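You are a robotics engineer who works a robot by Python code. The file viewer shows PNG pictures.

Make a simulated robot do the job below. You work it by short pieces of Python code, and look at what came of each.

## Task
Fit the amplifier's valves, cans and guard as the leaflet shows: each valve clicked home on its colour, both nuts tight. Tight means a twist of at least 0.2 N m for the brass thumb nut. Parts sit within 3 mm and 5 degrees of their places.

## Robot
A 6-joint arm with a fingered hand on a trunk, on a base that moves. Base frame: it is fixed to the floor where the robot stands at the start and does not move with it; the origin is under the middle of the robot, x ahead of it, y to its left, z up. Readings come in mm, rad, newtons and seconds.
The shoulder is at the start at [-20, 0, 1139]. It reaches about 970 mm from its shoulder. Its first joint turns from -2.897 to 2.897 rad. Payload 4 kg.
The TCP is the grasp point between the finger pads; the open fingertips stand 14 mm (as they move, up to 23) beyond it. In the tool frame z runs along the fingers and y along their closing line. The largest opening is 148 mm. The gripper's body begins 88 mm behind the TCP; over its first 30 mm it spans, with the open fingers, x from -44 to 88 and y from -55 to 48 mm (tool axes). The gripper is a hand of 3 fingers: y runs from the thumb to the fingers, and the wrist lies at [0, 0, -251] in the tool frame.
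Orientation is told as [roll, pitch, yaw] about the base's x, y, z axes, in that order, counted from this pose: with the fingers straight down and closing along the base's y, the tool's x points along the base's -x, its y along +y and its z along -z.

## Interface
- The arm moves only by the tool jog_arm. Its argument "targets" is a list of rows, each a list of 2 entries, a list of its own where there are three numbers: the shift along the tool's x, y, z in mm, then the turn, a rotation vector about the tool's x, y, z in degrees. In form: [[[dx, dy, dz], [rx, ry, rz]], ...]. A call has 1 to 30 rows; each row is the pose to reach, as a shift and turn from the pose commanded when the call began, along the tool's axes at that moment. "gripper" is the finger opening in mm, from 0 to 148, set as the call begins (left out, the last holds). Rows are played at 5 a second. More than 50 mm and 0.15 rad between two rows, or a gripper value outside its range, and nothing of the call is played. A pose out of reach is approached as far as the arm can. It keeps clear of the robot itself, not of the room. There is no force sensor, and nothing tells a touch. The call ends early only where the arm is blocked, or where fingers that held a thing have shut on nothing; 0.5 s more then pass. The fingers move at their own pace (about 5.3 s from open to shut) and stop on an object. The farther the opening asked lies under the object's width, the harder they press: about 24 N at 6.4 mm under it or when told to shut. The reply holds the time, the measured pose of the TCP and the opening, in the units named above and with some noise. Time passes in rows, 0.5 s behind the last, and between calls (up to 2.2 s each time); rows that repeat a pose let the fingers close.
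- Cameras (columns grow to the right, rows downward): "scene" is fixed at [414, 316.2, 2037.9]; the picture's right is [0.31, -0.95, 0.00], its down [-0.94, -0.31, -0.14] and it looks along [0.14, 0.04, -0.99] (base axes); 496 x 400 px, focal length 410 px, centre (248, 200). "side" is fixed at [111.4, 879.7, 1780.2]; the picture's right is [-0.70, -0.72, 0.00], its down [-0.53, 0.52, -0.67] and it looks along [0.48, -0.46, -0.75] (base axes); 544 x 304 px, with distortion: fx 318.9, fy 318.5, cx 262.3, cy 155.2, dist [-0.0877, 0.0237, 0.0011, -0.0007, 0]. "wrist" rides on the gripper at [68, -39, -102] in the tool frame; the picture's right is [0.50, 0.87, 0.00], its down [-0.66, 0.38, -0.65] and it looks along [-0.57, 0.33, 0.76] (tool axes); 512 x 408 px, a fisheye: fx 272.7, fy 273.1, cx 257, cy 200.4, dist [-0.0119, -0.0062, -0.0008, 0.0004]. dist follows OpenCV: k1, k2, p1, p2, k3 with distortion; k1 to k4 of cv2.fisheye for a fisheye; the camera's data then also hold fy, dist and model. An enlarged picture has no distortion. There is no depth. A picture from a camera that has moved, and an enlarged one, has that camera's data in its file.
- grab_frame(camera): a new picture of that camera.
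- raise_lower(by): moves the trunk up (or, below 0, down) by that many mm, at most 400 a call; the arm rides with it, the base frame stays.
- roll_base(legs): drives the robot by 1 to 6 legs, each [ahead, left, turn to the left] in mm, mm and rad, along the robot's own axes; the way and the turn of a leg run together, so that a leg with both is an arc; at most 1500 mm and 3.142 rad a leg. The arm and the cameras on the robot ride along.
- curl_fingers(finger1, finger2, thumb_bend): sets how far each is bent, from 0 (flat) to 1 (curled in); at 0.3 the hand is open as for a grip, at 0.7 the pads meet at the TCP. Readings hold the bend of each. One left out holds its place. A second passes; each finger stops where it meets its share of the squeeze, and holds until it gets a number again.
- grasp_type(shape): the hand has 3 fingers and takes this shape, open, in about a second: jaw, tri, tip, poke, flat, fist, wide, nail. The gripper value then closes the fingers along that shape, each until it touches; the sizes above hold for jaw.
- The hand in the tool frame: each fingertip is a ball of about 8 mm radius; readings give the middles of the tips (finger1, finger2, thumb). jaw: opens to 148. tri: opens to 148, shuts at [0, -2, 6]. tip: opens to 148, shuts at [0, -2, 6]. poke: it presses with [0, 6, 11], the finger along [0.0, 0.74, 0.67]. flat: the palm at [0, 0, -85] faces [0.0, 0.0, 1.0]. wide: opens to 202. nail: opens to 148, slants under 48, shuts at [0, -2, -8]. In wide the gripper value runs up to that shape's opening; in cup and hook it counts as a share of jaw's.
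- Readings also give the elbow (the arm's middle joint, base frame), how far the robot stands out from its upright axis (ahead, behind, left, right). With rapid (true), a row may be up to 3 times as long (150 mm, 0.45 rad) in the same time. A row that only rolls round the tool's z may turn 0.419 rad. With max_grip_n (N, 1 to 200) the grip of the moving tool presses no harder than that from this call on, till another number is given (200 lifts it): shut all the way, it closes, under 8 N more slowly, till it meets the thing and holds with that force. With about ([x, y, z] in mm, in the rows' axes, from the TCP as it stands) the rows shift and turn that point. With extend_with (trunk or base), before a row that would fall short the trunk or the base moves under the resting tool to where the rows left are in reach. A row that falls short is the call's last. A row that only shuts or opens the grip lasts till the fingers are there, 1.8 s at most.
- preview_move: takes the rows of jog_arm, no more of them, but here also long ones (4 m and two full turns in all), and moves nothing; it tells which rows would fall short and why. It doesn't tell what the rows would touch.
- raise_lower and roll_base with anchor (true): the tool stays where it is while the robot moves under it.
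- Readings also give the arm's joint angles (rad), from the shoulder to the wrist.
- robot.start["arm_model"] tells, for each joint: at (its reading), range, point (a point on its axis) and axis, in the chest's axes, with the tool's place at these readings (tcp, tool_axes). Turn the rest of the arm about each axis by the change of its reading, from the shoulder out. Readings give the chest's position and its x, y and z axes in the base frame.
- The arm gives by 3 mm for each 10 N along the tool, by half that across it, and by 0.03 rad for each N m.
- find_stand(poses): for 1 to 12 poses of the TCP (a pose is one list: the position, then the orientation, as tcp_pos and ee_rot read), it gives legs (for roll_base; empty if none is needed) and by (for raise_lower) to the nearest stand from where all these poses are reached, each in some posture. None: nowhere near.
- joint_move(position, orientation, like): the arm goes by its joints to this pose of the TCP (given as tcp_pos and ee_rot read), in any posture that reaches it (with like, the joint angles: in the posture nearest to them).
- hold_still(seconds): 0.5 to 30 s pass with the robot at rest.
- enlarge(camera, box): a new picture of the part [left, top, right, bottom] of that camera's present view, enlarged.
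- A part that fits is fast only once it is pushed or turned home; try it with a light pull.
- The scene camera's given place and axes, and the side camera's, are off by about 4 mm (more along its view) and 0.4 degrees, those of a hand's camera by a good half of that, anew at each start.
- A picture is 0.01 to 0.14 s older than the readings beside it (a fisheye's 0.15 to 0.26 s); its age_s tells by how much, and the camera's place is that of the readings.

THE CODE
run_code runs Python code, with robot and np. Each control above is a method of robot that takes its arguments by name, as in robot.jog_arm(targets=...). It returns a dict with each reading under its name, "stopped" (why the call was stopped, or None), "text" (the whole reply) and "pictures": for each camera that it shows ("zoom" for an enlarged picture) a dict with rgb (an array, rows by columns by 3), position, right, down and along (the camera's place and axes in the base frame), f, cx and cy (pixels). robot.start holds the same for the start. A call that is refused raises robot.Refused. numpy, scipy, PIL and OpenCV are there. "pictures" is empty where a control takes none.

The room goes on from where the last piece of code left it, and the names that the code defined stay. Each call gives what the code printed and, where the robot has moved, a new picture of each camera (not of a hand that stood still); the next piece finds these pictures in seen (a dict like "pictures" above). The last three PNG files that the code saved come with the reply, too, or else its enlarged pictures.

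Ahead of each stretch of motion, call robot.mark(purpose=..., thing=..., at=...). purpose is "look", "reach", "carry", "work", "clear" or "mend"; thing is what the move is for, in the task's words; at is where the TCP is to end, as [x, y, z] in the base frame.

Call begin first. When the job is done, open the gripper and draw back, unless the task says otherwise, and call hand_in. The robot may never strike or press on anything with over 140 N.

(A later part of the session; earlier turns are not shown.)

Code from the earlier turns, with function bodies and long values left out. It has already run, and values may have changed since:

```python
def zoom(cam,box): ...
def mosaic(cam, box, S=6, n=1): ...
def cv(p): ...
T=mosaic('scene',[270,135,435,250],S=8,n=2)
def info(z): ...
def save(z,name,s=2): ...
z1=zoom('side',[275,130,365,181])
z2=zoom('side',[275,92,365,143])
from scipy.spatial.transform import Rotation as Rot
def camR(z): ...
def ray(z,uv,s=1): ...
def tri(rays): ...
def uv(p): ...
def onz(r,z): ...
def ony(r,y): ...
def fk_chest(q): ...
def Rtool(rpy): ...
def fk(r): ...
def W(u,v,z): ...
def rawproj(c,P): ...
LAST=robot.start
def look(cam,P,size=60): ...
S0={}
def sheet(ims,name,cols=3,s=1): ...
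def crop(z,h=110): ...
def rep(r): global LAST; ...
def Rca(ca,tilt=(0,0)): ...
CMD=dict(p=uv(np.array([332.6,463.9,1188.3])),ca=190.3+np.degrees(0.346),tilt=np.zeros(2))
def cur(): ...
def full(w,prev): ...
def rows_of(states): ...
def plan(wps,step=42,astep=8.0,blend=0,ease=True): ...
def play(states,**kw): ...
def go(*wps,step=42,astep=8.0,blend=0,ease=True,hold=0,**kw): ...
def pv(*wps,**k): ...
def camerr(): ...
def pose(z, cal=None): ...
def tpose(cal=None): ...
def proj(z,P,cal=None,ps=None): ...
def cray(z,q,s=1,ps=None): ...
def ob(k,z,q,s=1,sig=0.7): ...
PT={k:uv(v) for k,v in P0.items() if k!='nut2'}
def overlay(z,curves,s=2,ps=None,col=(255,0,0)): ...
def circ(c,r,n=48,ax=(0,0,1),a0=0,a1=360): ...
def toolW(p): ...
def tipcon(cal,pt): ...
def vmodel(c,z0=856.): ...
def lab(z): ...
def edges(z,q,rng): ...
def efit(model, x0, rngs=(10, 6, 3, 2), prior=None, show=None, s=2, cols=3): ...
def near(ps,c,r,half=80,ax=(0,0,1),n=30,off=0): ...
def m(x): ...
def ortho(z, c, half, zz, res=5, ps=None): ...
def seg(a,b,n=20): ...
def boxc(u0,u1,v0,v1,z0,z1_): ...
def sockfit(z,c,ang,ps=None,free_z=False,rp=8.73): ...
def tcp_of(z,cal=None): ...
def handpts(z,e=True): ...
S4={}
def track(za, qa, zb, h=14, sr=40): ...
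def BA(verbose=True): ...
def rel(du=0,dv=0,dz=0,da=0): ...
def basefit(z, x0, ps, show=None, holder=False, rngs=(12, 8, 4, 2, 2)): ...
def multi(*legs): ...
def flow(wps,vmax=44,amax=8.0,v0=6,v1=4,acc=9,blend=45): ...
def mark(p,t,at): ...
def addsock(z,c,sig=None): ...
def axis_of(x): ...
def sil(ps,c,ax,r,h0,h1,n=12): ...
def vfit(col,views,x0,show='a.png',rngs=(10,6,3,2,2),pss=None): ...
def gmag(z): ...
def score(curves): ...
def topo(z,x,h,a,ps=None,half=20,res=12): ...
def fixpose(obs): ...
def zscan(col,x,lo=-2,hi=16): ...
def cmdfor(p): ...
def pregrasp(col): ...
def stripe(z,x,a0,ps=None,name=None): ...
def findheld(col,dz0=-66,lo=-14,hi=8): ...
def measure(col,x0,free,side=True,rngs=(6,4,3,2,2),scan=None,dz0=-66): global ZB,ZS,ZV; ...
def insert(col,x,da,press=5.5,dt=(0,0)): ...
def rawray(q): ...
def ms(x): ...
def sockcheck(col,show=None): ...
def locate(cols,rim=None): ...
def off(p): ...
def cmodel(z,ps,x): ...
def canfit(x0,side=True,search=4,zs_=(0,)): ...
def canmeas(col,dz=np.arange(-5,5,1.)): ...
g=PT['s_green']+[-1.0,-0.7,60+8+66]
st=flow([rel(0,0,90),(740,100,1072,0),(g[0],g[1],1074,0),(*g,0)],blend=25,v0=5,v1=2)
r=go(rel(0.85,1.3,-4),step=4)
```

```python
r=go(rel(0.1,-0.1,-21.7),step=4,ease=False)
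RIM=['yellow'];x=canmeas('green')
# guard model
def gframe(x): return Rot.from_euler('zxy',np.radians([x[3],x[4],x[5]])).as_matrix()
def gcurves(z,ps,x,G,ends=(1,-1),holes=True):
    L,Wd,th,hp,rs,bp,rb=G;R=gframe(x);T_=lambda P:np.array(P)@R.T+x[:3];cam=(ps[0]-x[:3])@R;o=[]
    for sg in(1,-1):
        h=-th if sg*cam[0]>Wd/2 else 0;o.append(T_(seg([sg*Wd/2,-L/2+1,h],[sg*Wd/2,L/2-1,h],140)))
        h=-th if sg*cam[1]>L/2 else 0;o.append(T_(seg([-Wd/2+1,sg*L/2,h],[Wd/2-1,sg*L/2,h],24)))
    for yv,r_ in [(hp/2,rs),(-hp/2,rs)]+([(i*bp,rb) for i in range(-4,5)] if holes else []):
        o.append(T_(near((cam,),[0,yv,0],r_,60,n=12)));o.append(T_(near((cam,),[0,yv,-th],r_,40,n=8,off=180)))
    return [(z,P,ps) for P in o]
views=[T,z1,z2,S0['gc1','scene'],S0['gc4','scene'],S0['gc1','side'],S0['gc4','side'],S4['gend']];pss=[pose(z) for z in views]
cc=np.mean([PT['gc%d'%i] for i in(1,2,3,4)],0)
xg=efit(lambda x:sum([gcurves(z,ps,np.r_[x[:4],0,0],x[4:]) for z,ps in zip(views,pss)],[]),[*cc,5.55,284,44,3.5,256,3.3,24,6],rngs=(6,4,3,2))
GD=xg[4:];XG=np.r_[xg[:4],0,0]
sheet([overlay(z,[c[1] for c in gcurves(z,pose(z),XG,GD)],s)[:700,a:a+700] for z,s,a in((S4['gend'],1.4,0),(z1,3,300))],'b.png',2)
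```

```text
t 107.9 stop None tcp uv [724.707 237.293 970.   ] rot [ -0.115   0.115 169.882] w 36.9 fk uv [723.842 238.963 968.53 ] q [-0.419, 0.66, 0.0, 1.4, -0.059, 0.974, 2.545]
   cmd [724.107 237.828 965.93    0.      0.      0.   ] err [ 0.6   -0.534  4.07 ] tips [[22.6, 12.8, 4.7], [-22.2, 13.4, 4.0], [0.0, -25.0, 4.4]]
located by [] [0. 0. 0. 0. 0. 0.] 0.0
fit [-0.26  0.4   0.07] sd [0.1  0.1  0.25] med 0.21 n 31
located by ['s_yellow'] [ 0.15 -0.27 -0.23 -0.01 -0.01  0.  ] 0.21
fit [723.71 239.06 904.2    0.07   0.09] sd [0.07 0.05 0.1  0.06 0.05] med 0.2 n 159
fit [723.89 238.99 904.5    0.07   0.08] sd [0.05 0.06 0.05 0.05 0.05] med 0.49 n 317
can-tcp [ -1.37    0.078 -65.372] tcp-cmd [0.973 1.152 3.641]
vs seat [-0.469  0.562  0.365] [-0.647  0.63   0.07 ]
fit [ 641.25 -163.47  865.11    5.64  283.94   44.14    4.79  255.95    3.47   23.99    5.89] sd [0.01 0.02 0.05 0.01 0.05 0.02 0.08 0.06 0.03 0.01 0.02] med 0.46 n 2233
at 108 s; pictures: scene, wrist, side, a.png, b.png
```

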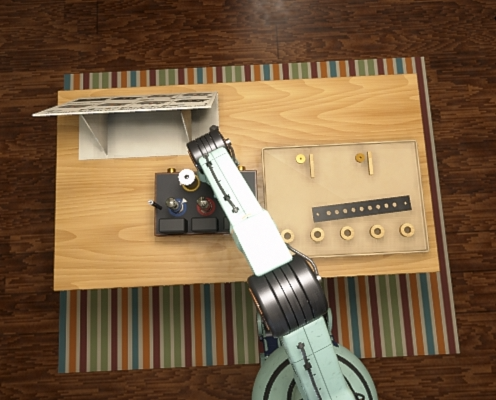

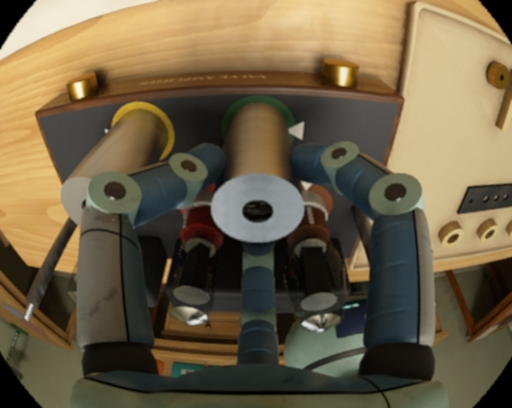

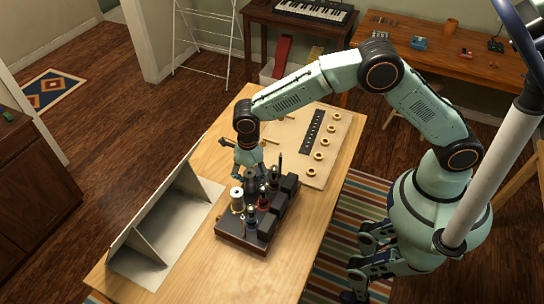

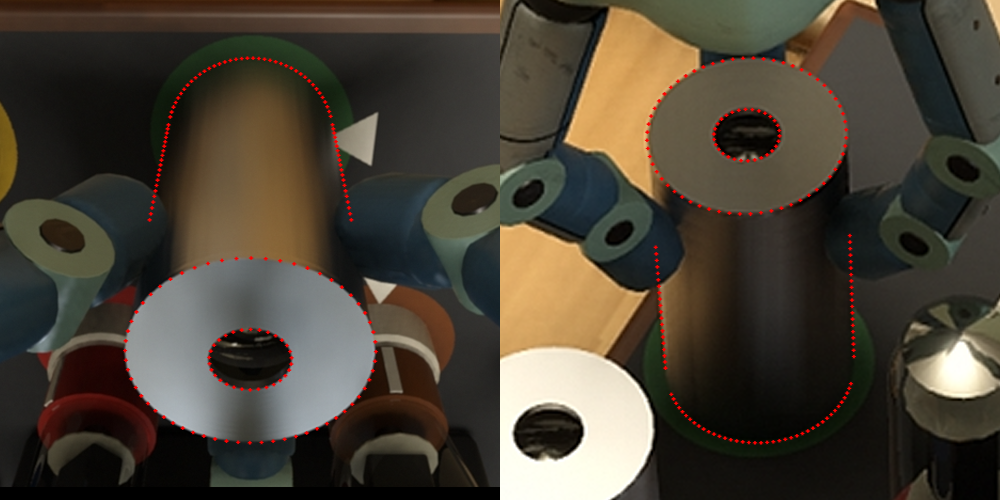

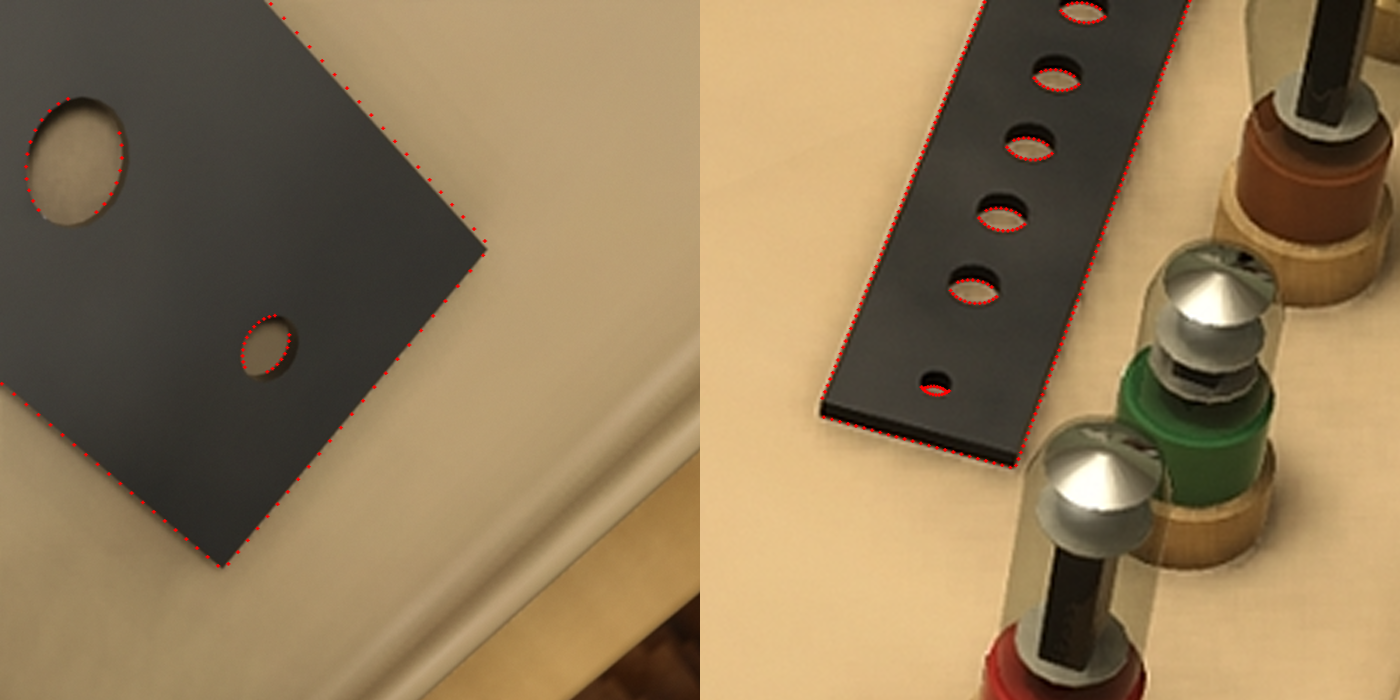

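```python
mark('clear','can',cur())
r=play([full(rel(0,0,2),cur())]*2,gripper=58)
g=np.array([650.9-0.9,-159.5-0.4,888.0]);mark('reach','guard',g-[0,0,15])
st=flow([rel(0,0,85),(700,60,1050,55),(g[0],g[1],935,125.6),(*g,125.6)],blend=25,v1=2)
print(np.array(st)[:,:4].round(0));print(robot.preview_move(targets=rows_of(st))['text'])
r=play(st,gripper=77)
def gviews(x,cams=('wrist',),ys=(-110,-40,40,110)):
    vs=[];R=gframe(x)
    for cam in cams:
        for y_ in (ys if cam=='wrist' else (-100,100)):
            try: vs.append(look(cam,W(*(x[:3]+R@[0,y_,0])),90 if cam=='wrist' else 120))
            except Exception as e: print(cam,y_,e)
    return vs
def gfit(vs,x0,flat=False,search=3,zs_=(0,),show='a.png',rngs=(8,5,3,2,2)):
    pss=[pose(z) for z in vs];f=lambda x:sum([gcurves(z,ps,x,GD) for z,ps in zip(vs,pss)],[])
    def vis(z,P,ps):
        q=proj(z,P,ps=ps);H_,W_=z['rgb'].shape[:2];return (((P-ps[0])@ps[1])[:,2]>5)&(q[:,0]>0)&(q[:,0]<W_)&(q[:,1]>0)&(q[:,1]<H_)
    keep=[(i,vis(*c)) for i,c in enumerate(f(x0))];keep=[(i,k) for i,k in keep if k.sum()>3]
    R_=gframe(x0);loc=[(c[0],(c[1][k]-x0[:3])@R_,c[2]) for c,k in ((f(x0)[i],k) for i,k in keep)]
    def mm(x): R=gframe(x);return [(z,P@R.T+x[:3],ps) for z,P,ps in loc]
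    if search:
        b=max((score(mm(x0+[a,b,dz,0,0,0])),a,b,dz) for a in np.arange(-search,search+.1,.75) for b in np.arange(-search,search+.1,.75) for dz in zs_);x0=x0+[*b[1:],0,0,0]
    x=efit(mm,x0,rngs=rngs,prior=(lambda x:(x[4:]-x0[4:])/.05) if flat else None)
    if show: sheet([overlay(z,[c[1] for c in mm(x) if c[0] is z],1) for z in vs],show,3)
    return x
vs=gviews(XG);x=gfit(vs,XG,True);tp,Rt=tcp_of(vs[0]);print('guard in tool',Rt.T@(x[:3]-tp),'tcp-cmd',tp-CMD['p'],np.degrees(np.arctan2(Rt[1,1],Rt[0,1])))
```

```text
t 108.8 stop None tcp uv [724.673 237.199 969.9  ] rot [  0.      0.115 169.882] w 58.3 fk uv [723.571 238.711 968.299] q [-0.419, 0.66, 0.0, 1.4, -0.059, 0.976, 2.545]
   cmd [724.107 237.828 967.93    0.      0.      0.   ] err [ 0.566 -0.629  1.97 ] tips [[30.5, 17.3, 6.0], [-31.5, 17.8, 5.8], [0.0, -36.9, 5.3]]
[[ 724.  238.  974.    0.]
 [ 724.  238.  989.    0.]
 [ 724.  238. 1012.    0.]
 [ 724.  236. 1042.    1.]
 [ 721.  218. 1053.    6.]
 [ 718.  193. 1052.   14.]
 [ 715.  167. 1052.   22.]
 [ 711.  141. 1051.   30.]
 [ 708.  116. 1051.   38.]
 [ 704.   90. 1051.   46.]
 [ 701.   65. 1049.   54.]
 [ 695.   40. 1040.   61.]
 [ 690.   15. 1027.   69.]
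 [ 684.   -9. 1014.   77.]
 [ 679.  -34. 1001.   85.]
 [ 673.  -58.  988.   93.]
 [ 667.  -83.  975.  101.]
 [ 662. -108.  962.  109.]
 [ 656. -132.  949.  117.]
 [ 652. -152.  937.  123.]
 [ 650. -160.  918.  126.]
 [ 650. -160.  898.  126.]
 [ 650. -160.  890.  126.]
 [ 650. -160.  888.  126.]]
every row is in reach
fingertips at the last pose, as now bent (base frame): [[669.0, 105.0, 882.0], [696.0, 49.0, 882.0], [633.0, 53.0, 883.0]]
t 113.9 stop None tcp uv [ 650.654 -161.165  888.7  ] rot [ -0.115  -0.115 -64.744] w 76.5 fk uv [ 650.448 -159.855  889.023] q [0.332, 0.585, 0.0, 1.838, 0.063, 0.609, -0.475]
   cmd [ 650.  -159.9  888.   125.6    0.     0. ] err [ 0.654 -1.265  0.7  ] tips [[40.5, 22.5, 5.7], [-40.0, 22.8, 6.4], [0.1, -45.7, 5.2]]
fit [ 640.17 -164.1   863.44    5.53    0.01    0.24] sd [0.02 0.03 0.06 0.01 0.02 0.14] med 0.29 n 816
guard in tool [ -3.601 -10.334  25.145] tcp-cmd [0.141 0.438 0.563] 5.566416423271055
at 114 s; pictures: scene, wrist, side, a.png
```

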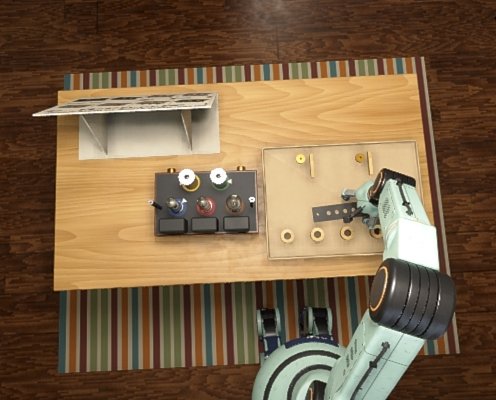

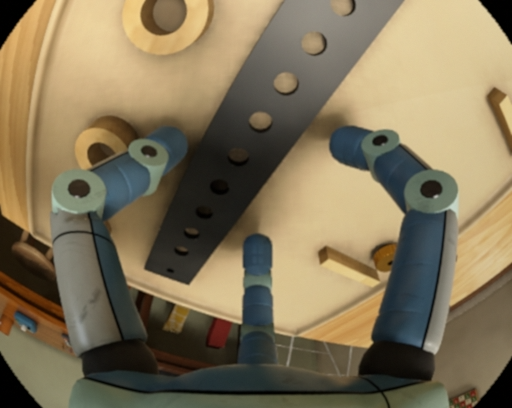

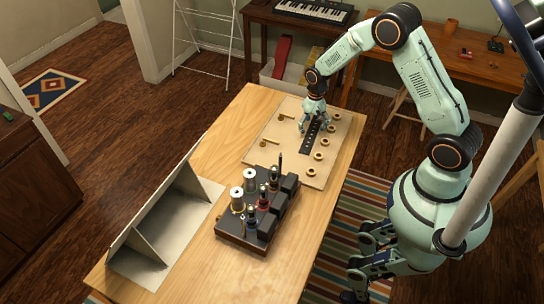

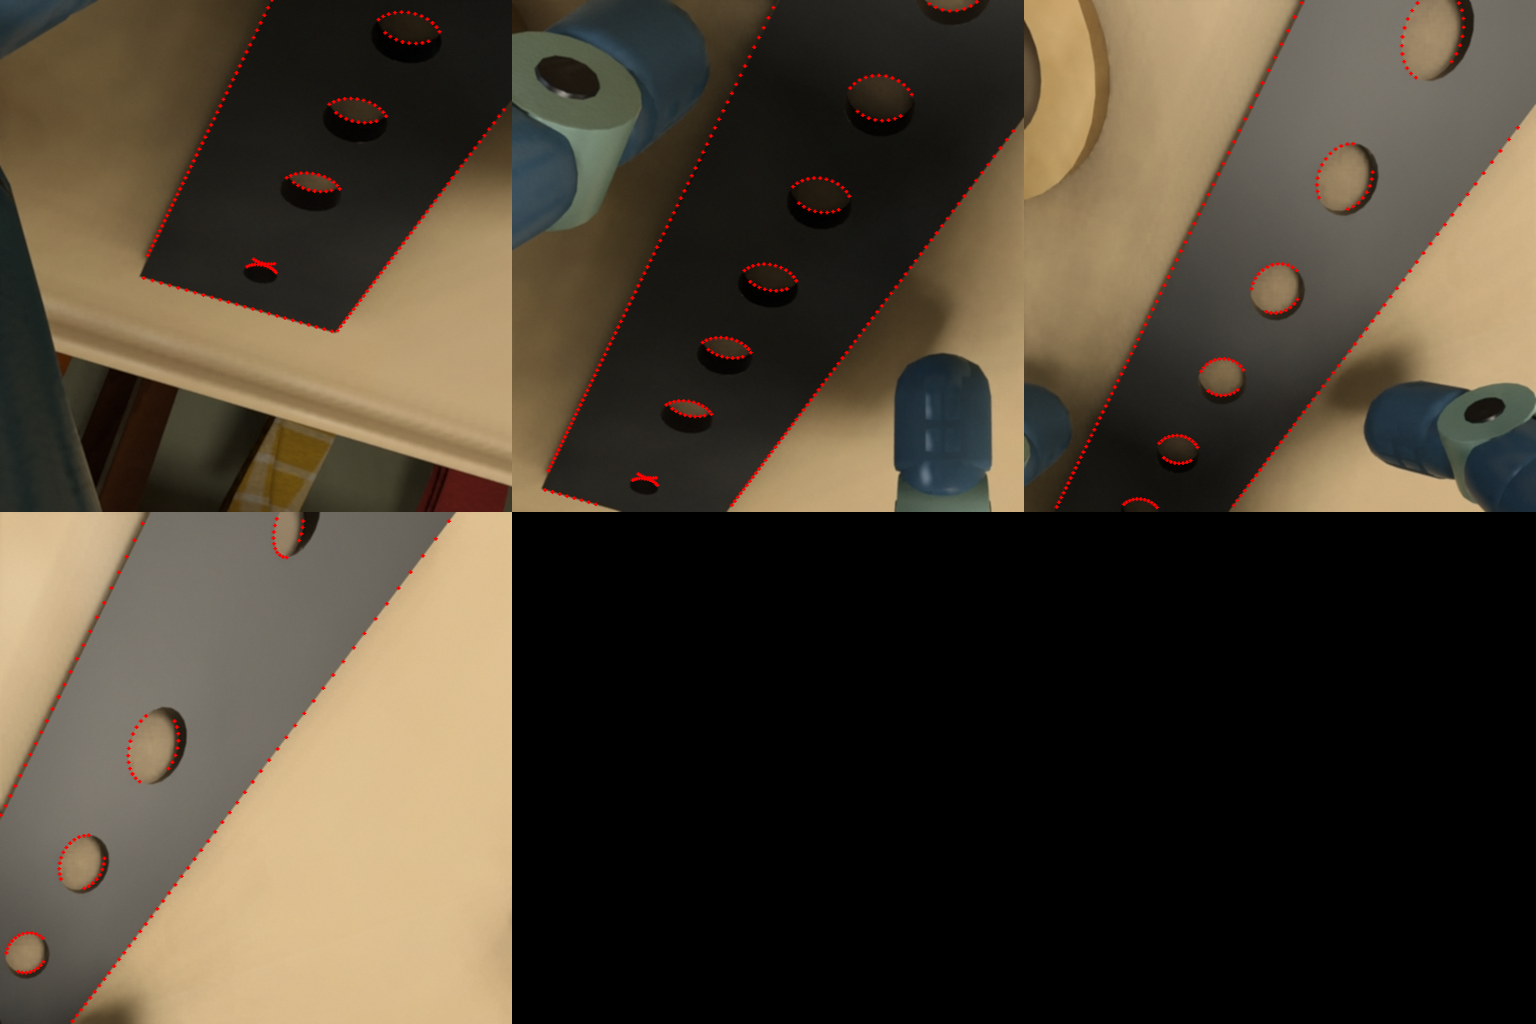

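```python
r=go(rel(-1.1,-0.1,-8),rel(-1.1,-0.1,-19),step=4,ease=False)
vs=gviews(XG,ys=(-40,40));x=gfit(vs,x,True,show=None);tp,Rt=tcp_of(vs[0]);print('guard in tool',Rt.T@(x[:3]-tp),'tcp-cmd',tp-CMD['p'])
sheet([look('wrist',toolW(t),45) for t in LAST['fingertips']]+[look('side',toolW([0,0,0]),80)],'a.png',2)
```

```text
t 115.1 stop None tcp uv [ 651.489 -160.614  871.8  ] rot [  0.115  -0.172 -64.63 ] w 76.5 fk uv [ 650.206 -159.925  873.207] q [0.332, 0.616, 0.0, 1.841, 0.07, 0.571, -0.482]
   cmd [ 648.9 -160.   869.   125.6    0.     0. ] err [ 2.589 -0.614  2.8  ] tips [[39.5, 22.9, 4.8], [-40.0, 22.8, 6.4], [0.1, -45.7, 5.2]]
fit [ 642.95 -164.31  865.35    5.67    0.06    0.22] sd [0.03 0.04 0.06 0.02 0.03 0.07] med 0.22 n 495
guard in tool [-4.018 -8.495  9.18 ] tcp-cmd [2.084 0.547 5.544]
at 115 s; pictures: scene, wrist, side, a.png
```

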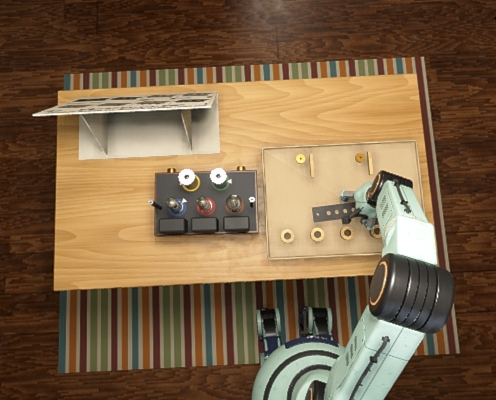

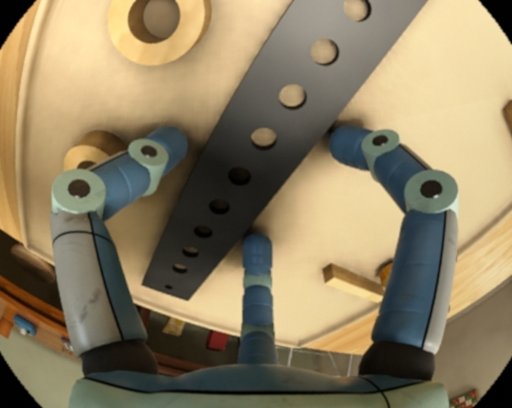

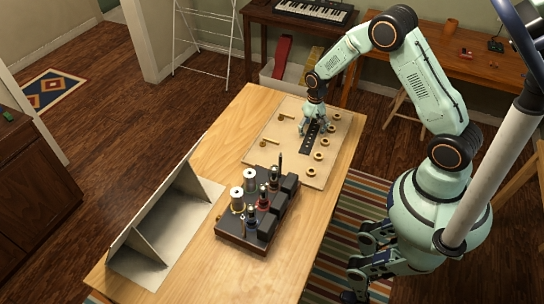

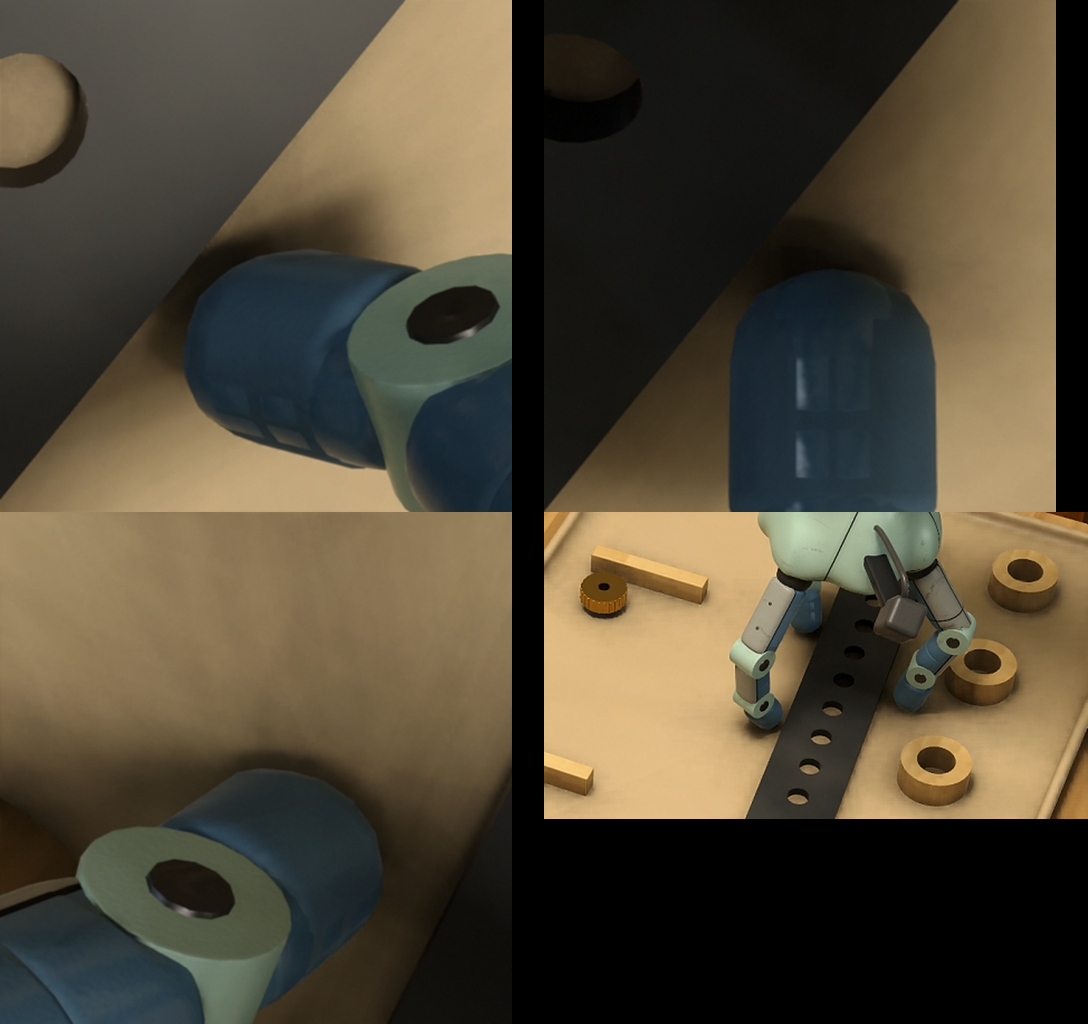

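```python
r=play([cur()]*2,gripper=0,max_grip_n=24)
def ginhand(x,**k):
    vs=gviews(x,ys=(-90,-20,60));x=gfit(vs,x,show=None,**k);tp,Rt=tcp_of(vs[0]);print('guard in tool',Rt.T@(x[:3]-tp),'tcp-cmd',tp-CMD['p'])
    sheet([look('wrist',toolW(t),45) for t in LAST['fingertips']]+[look('side',toolW([0,0,0]),80)],'a.png',2);return x
x=ginhand(x,zs_=(-1.5,0,1.5))
```

```text
t 117.2 stop None tcp uv [ 650.81 -159.84  873.3 ] rot [ -0.172  -0.286 -64.744] w 46.3 fk uv [ 651.09 -160.61  873.78] q [0.33, 0.618, 0.0, 1.833, 0.058, 0.581, -0.468]
   cmd [ 648.9 -160.   869.   125.6    0.     0. ] err [1.91 0.16 4.3 ] tips [[16.6, 16.0, 2.0], [-13.5, 15.9, 1.7], [-0.2, -29.6, 3.9]]
fit [ 641.71 -165.24  865.6     5.69   -0.2     0.21] sd [0.05 0.07 0.11 0.02 0.04 0.17] med 0.29 n 644
guard in tool [-3.933 -9.359  9.419] tcp-cmd [ 1.79  -0.367  5.957]
at 117 s; pictures: scene, wrist, side, a.png
```

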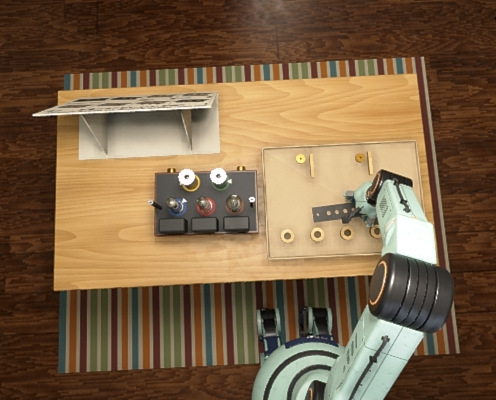

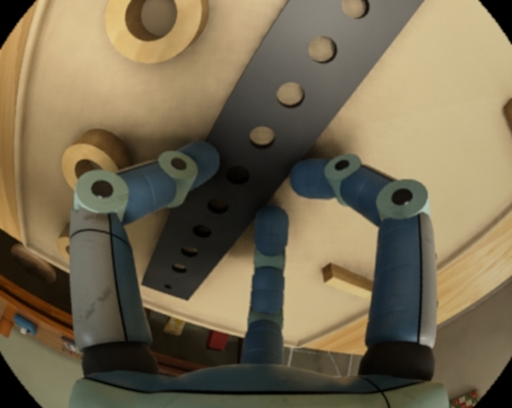

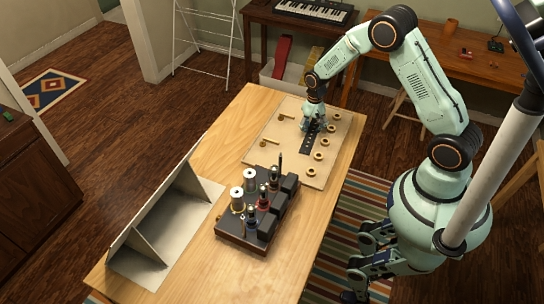

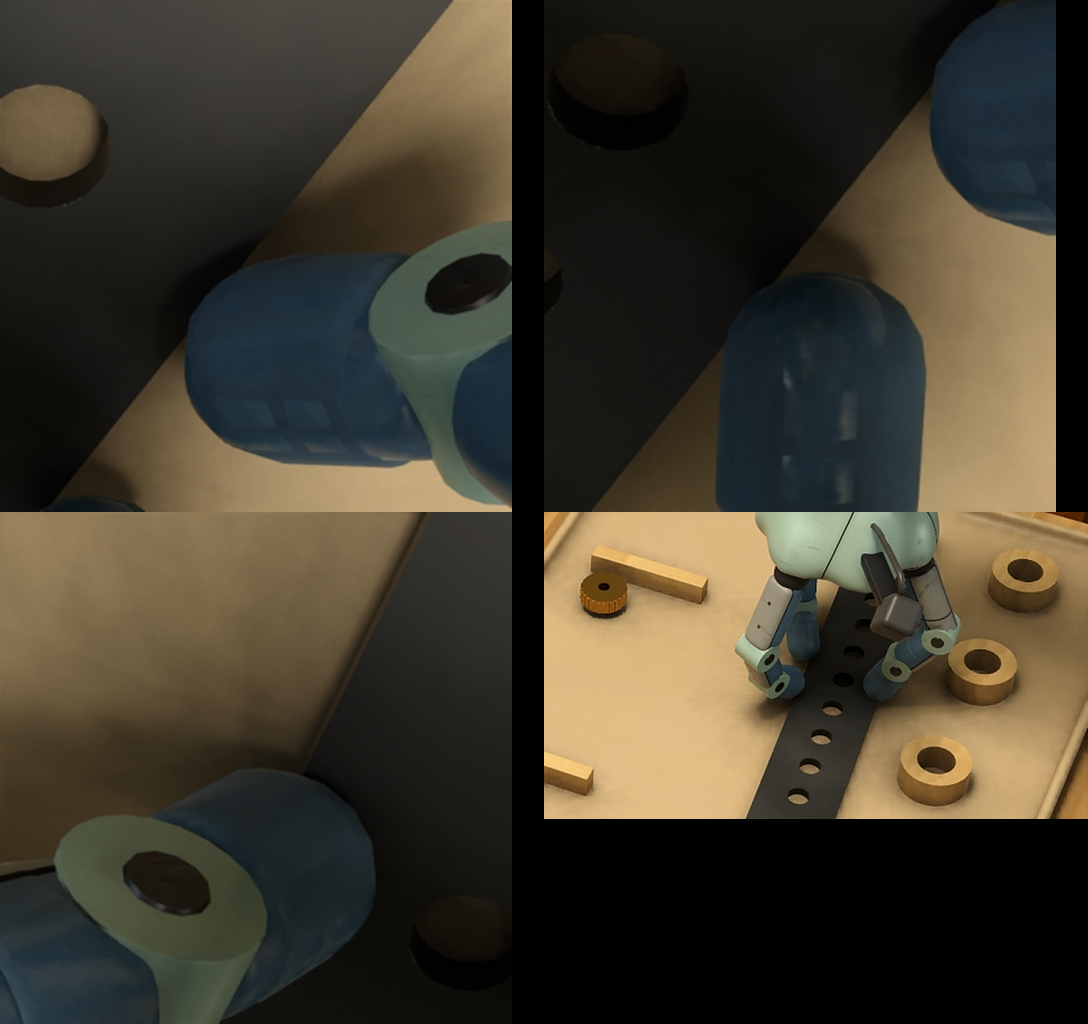

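```python
mark('mend','guard',rel(0,0,0))
r=go(rel(0,0,24),step=9,gripper=77)
r=rep(robot.grasp_type(shape='nail'));print(r['text'])
r=play([cur()]*4,gripper=75);print(r['text'])
x=ginhand(x,zs_=(-1.5,0,1.5),flat=True)
```

```text
t 118.7 stop None tcp uv [ 649.734 -159.88   893.9  ] rot [  0.057  -0.286 -64.687] w 77.4 fk uv [ 650.362 -159.869  893.703] q [0.332, 0.574, 0.0, 1.841, 0.061, 0.614, -0.473]
   cmd [ 648.9 -160.   893.   125.6    0.     0. ] err [0.834 0.12  0.9  ] tips [[40.2, 23.0, 6.3], [-40.3, 22.9, 5.8], [0.5, -46.8, 5.7]]
t 119.6 stop None tcp uv [ 649.64  -159.846  893.8  ] rot [ -0.057  -0.286 -64.687] w 140.6 fk uv [ 650.362 -159.869  893.803] q [0.332, 0.574, 0.0, 1.841, 0.061, 0.614, -0.473]
time: 119.6
tcp_pos: [665.5, 68.5, 893.8]
ee_rot: [-0.001, -0.005, -1.129]
width: 140.6
shape: nail
bend: [0.31, 0.3, 0.33]
fingertips: [[70.0, 40.9, 6.0], [-70.0, 41.1, 6.6], [0.0, -80.8, 6.6]]
joint angles: [0.332, 0.574, 0.0, 1.841, 0.061, 0.614, -0.473]
elbow: [435.1, 77.2, 1403.2]
trunk travel left (down, up): [-287.0, 30.0]
robot x, y, heading: [191.2, 70.2, 0.343]
stands out: [509.0, 268.0, 334.0, 260.0]
chest position: [140.9, 50.3, 1142.7]
chest axes: [[0.9336, 0.3383, -0.1178], [-0.3407, 0.9402, 0.0], [0.1108, 0.0401, 0.993]]
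t 122.0 stop None tcp uv [ 649.64  -159.846  893.8  ] rot [ -0.057  -0.286 -64.687] w 74.6 fk uv [ 650.362 -159.869  893.803] q [0.332, 0.574, 0.0, 1.841, 0.061, 0.614, -0.473]
   cmd [ 648.9 -160.   893.   125.6    0.     0. ] err [0.74  0.154 0.8  ] tips [[39.8, 22.4, 5.5], [-38.8, 23.1, 6.0], [0.0, -45.0, 5.0]]
time: 122.0
tcp_pos: [665.5, 68.5, 893.8]
ee_rot: [-0.001, -0.005, -1.129]
width: 74.6
shape: nail
bend: [0.5, 0.5, 0.5]
fingertips: [[39.8, 22.4, 5.5], [-38.8, 23.1, 6.0], [0.0, -45.0, 5.0]]
joint angles: [0.332, 0.574, 0.0, 1.841, 0.061, 0.614, -0.473]
elbow: [435.1, 77.2, 1403.2]
joints allow a turn about the tool's z of: [3.491, -2.443]
trunk travel left (down, up): [-287.0, 30.0]
robot x, y, heading: [191.2, 70.2, 0.343]
stands out: [508.0, 268.0, 334.0, 260.0]
chest position: [140.9, 50.3, 1142.7]
chest axes: [[0.9336, 0.3383, -0.1178], [-0.3407, 0.9402, 0.0], [0.1108, 0.0401, 0.993]]
fit [ 642.08 -163.7   865.1     5.97    0.01    0.21] sd [0.03 0.04 0.08 0.02 0.04 0.05] med 0.29 n 646
guard in tool [-4.281 -8.583 29.132] tcp-cmd [1.301 1.45  1.222]
at 122 s; pictures: scene, wrist, side, a.png
```

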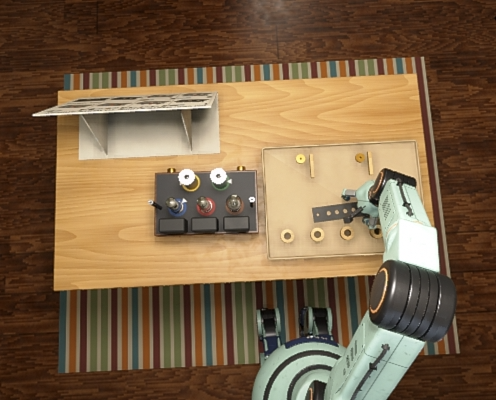

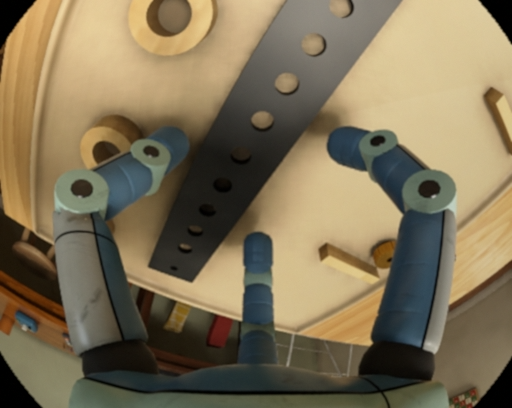

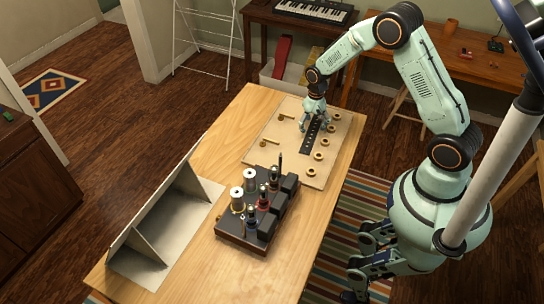

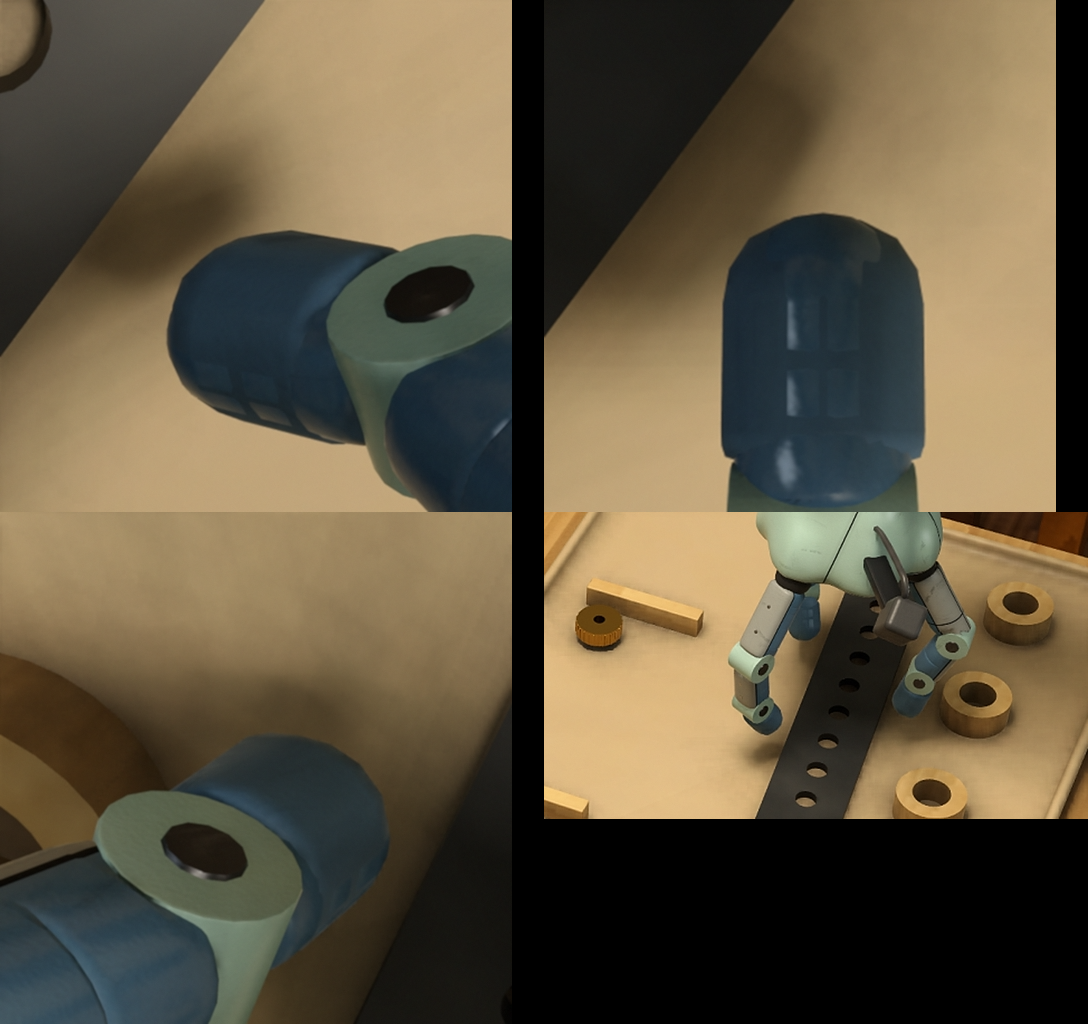

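```python
r=play([cur()]*2,gripper=60)
sheet([look('wrist',toolW(t),55) for t in LAST['fingertips']]+[look('side',toolW([0,0,0]),80)],'a.png',2)
```

```text
t 123.2 stop None tcp uv [ 649.64  -159.846  893.8  ] rot [ -0.057  -0.286 -64.687] w 58.8 fk uv [ 650.362 -159.869  893.803] q [0.332, 0.574, 0.0, 1.841, 0.061, 0.614, -0.473]
   cmd [ 648.9 -160.   893.   125.6    0.     0. ] err [0.74  0.154 0.8  ] tips [[32.0, 18.0, -1.5], [-32.3, 18.1, -1.0], [-0.4, -36.9, -1.0]]
at 123 s; pictures: scene, wrist, side, a.png
```

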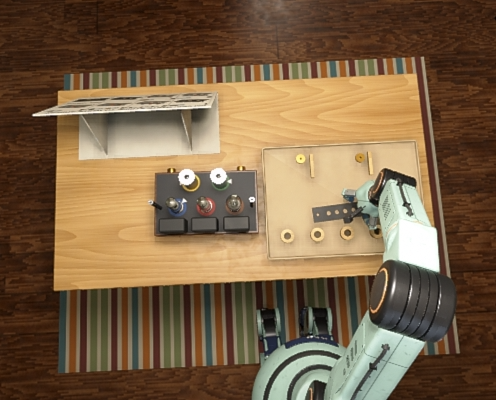

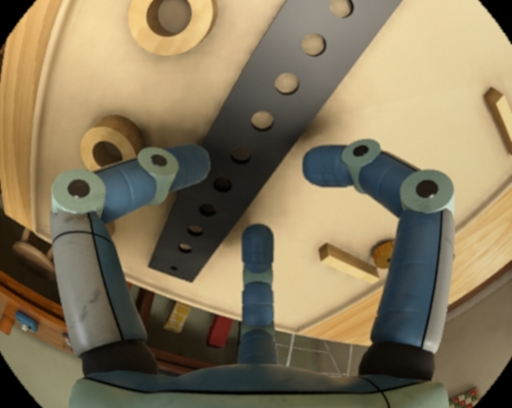

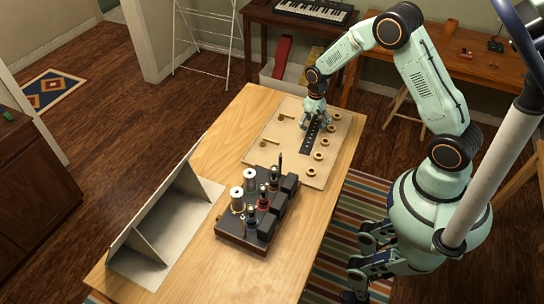

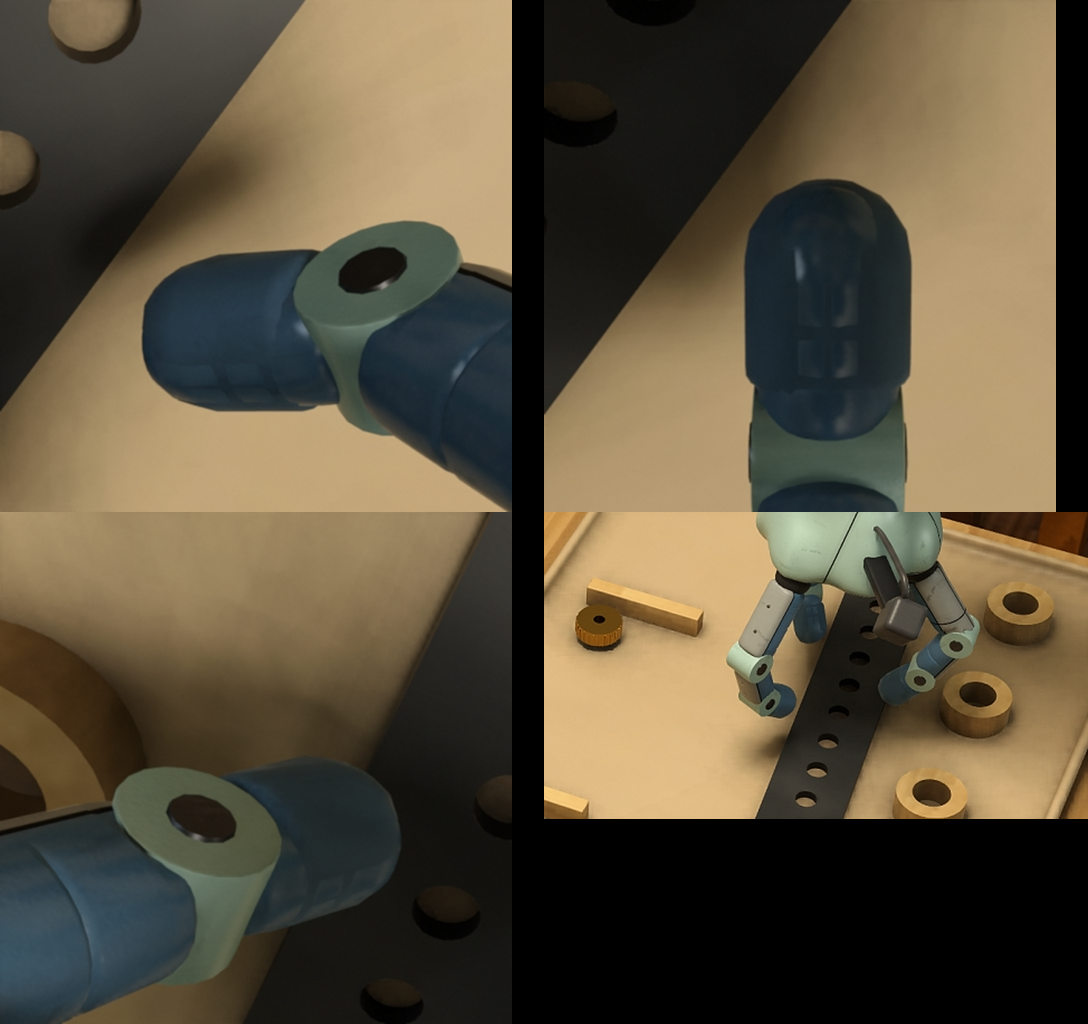

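```python
mark('reach','guard',rel(0,0,-22))
r=play(flow([rel(0.3,-1,-26.5,0.3)],vmax=6,v0=3,v1=3),gripper=70)
x=ginhand(x,zs_=(-1.5,0,1.5),flat=True)
```

```text
t 124.7 stop None tcp uv [ 650.231 -160.27   871.9  ] rot [  0.115  -0.057 -64.171] w 69.8 fk uv [ 649.983 -161.109  871.057] q [0.333, 0.621, 0.0, 1.838, 0.07, 0.571, -0.492]
   cmd [ 649.2 -161.   866.5  125.9    0.     0. ] err [1.031 0.73  5.4  ] tips [[37.9, 20.9, 4.0], [-37.0, 20.3, 4.4], [0.1, -43.5, 5.0]]
fit [ 642.41 -164.19  865.52    5.99    0.      0.21] sd [0.03 0.04 0.06 0.02 0.03 0.05] med 0.24 n 680
guard in tool [-2.841 -8.781  7.244] tcp-cmd [1.628 0.574 6.272]
at 125 s; pictures: scene, wrist, side, a.png
```

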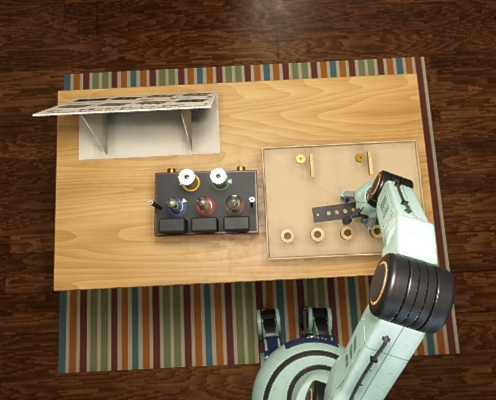

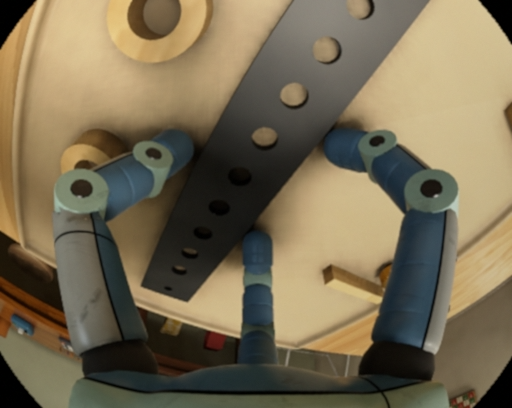

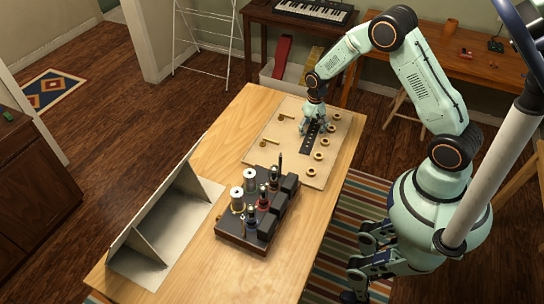

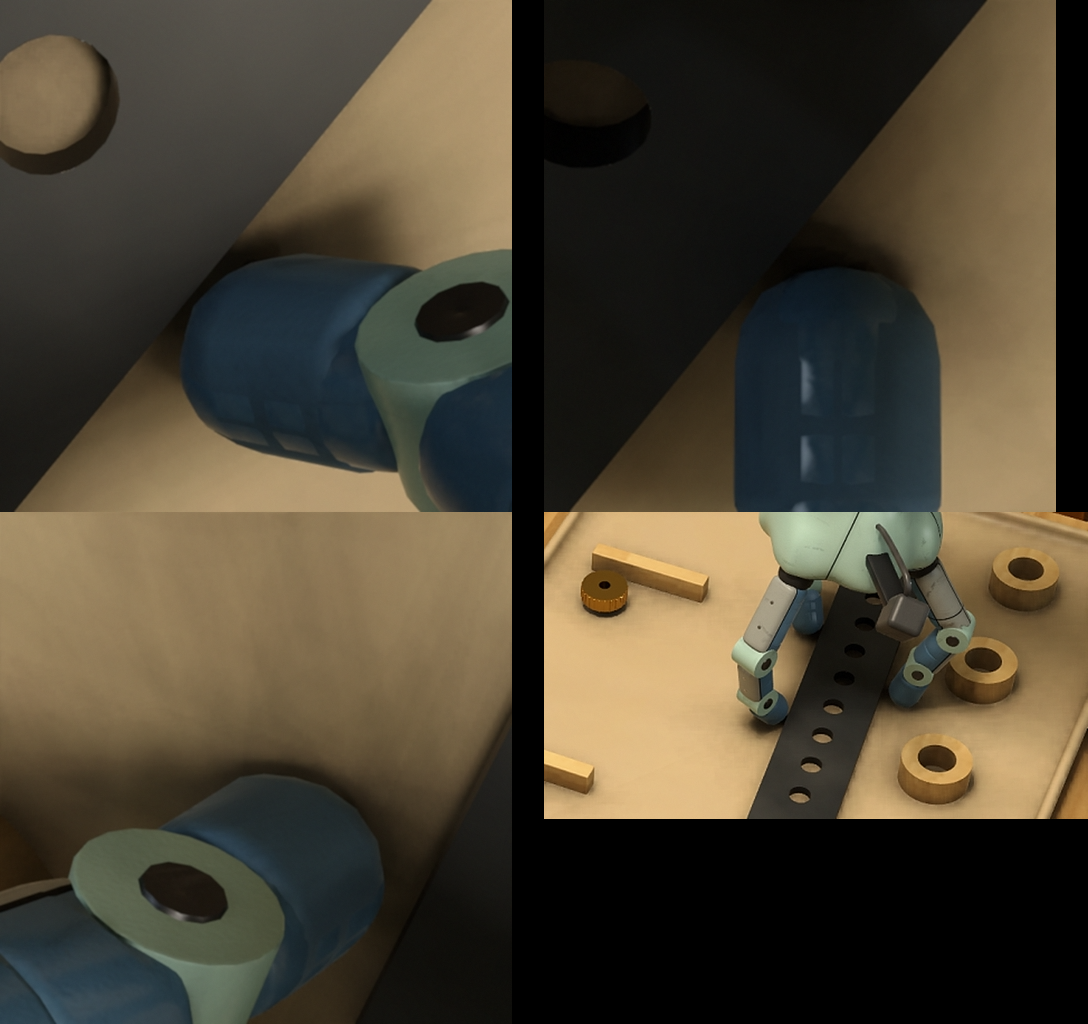

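```python
s=cur()
r=play([s-[0,0,h,0,0,0] for h in(2.5,5,5)],gripper=58,max_grip_n=14)
x=ginhand(x,zs_=(-1.5,0,1.5))
```

```text
t 125.8 stop None tcp uv [ 649.793 -161.494  865.6  ] rot [ -0.401  -0.172 -64.114] w 57.1 fk uv [ 649.02  -161.985  864.756] q [0.332, 0.635, 0.0, 1.833, 0.059, 0.569, -0.482]
   cmd [ 649.2 -161.   861.5  125.9    0.     0. ] err [ 0.593 -0.494  4.1  ] tips [[23.6, 17.6, -3.7], [-23.2, 17.5, -3.9], [-0.5, -35.6, -2.0]]
fit [ 639.87 -163.42  865.17    5.99    0.03    0.22] sd [0.04 0.05 0.08 0.02 0.03 0.15] med 0.28 n 665
guard in tool [-3.04  -9.819  1.407] tcp-cmd [0.124 1.634 4.999]
at 126 s; pictures: scene, wrist, side, a.png
```

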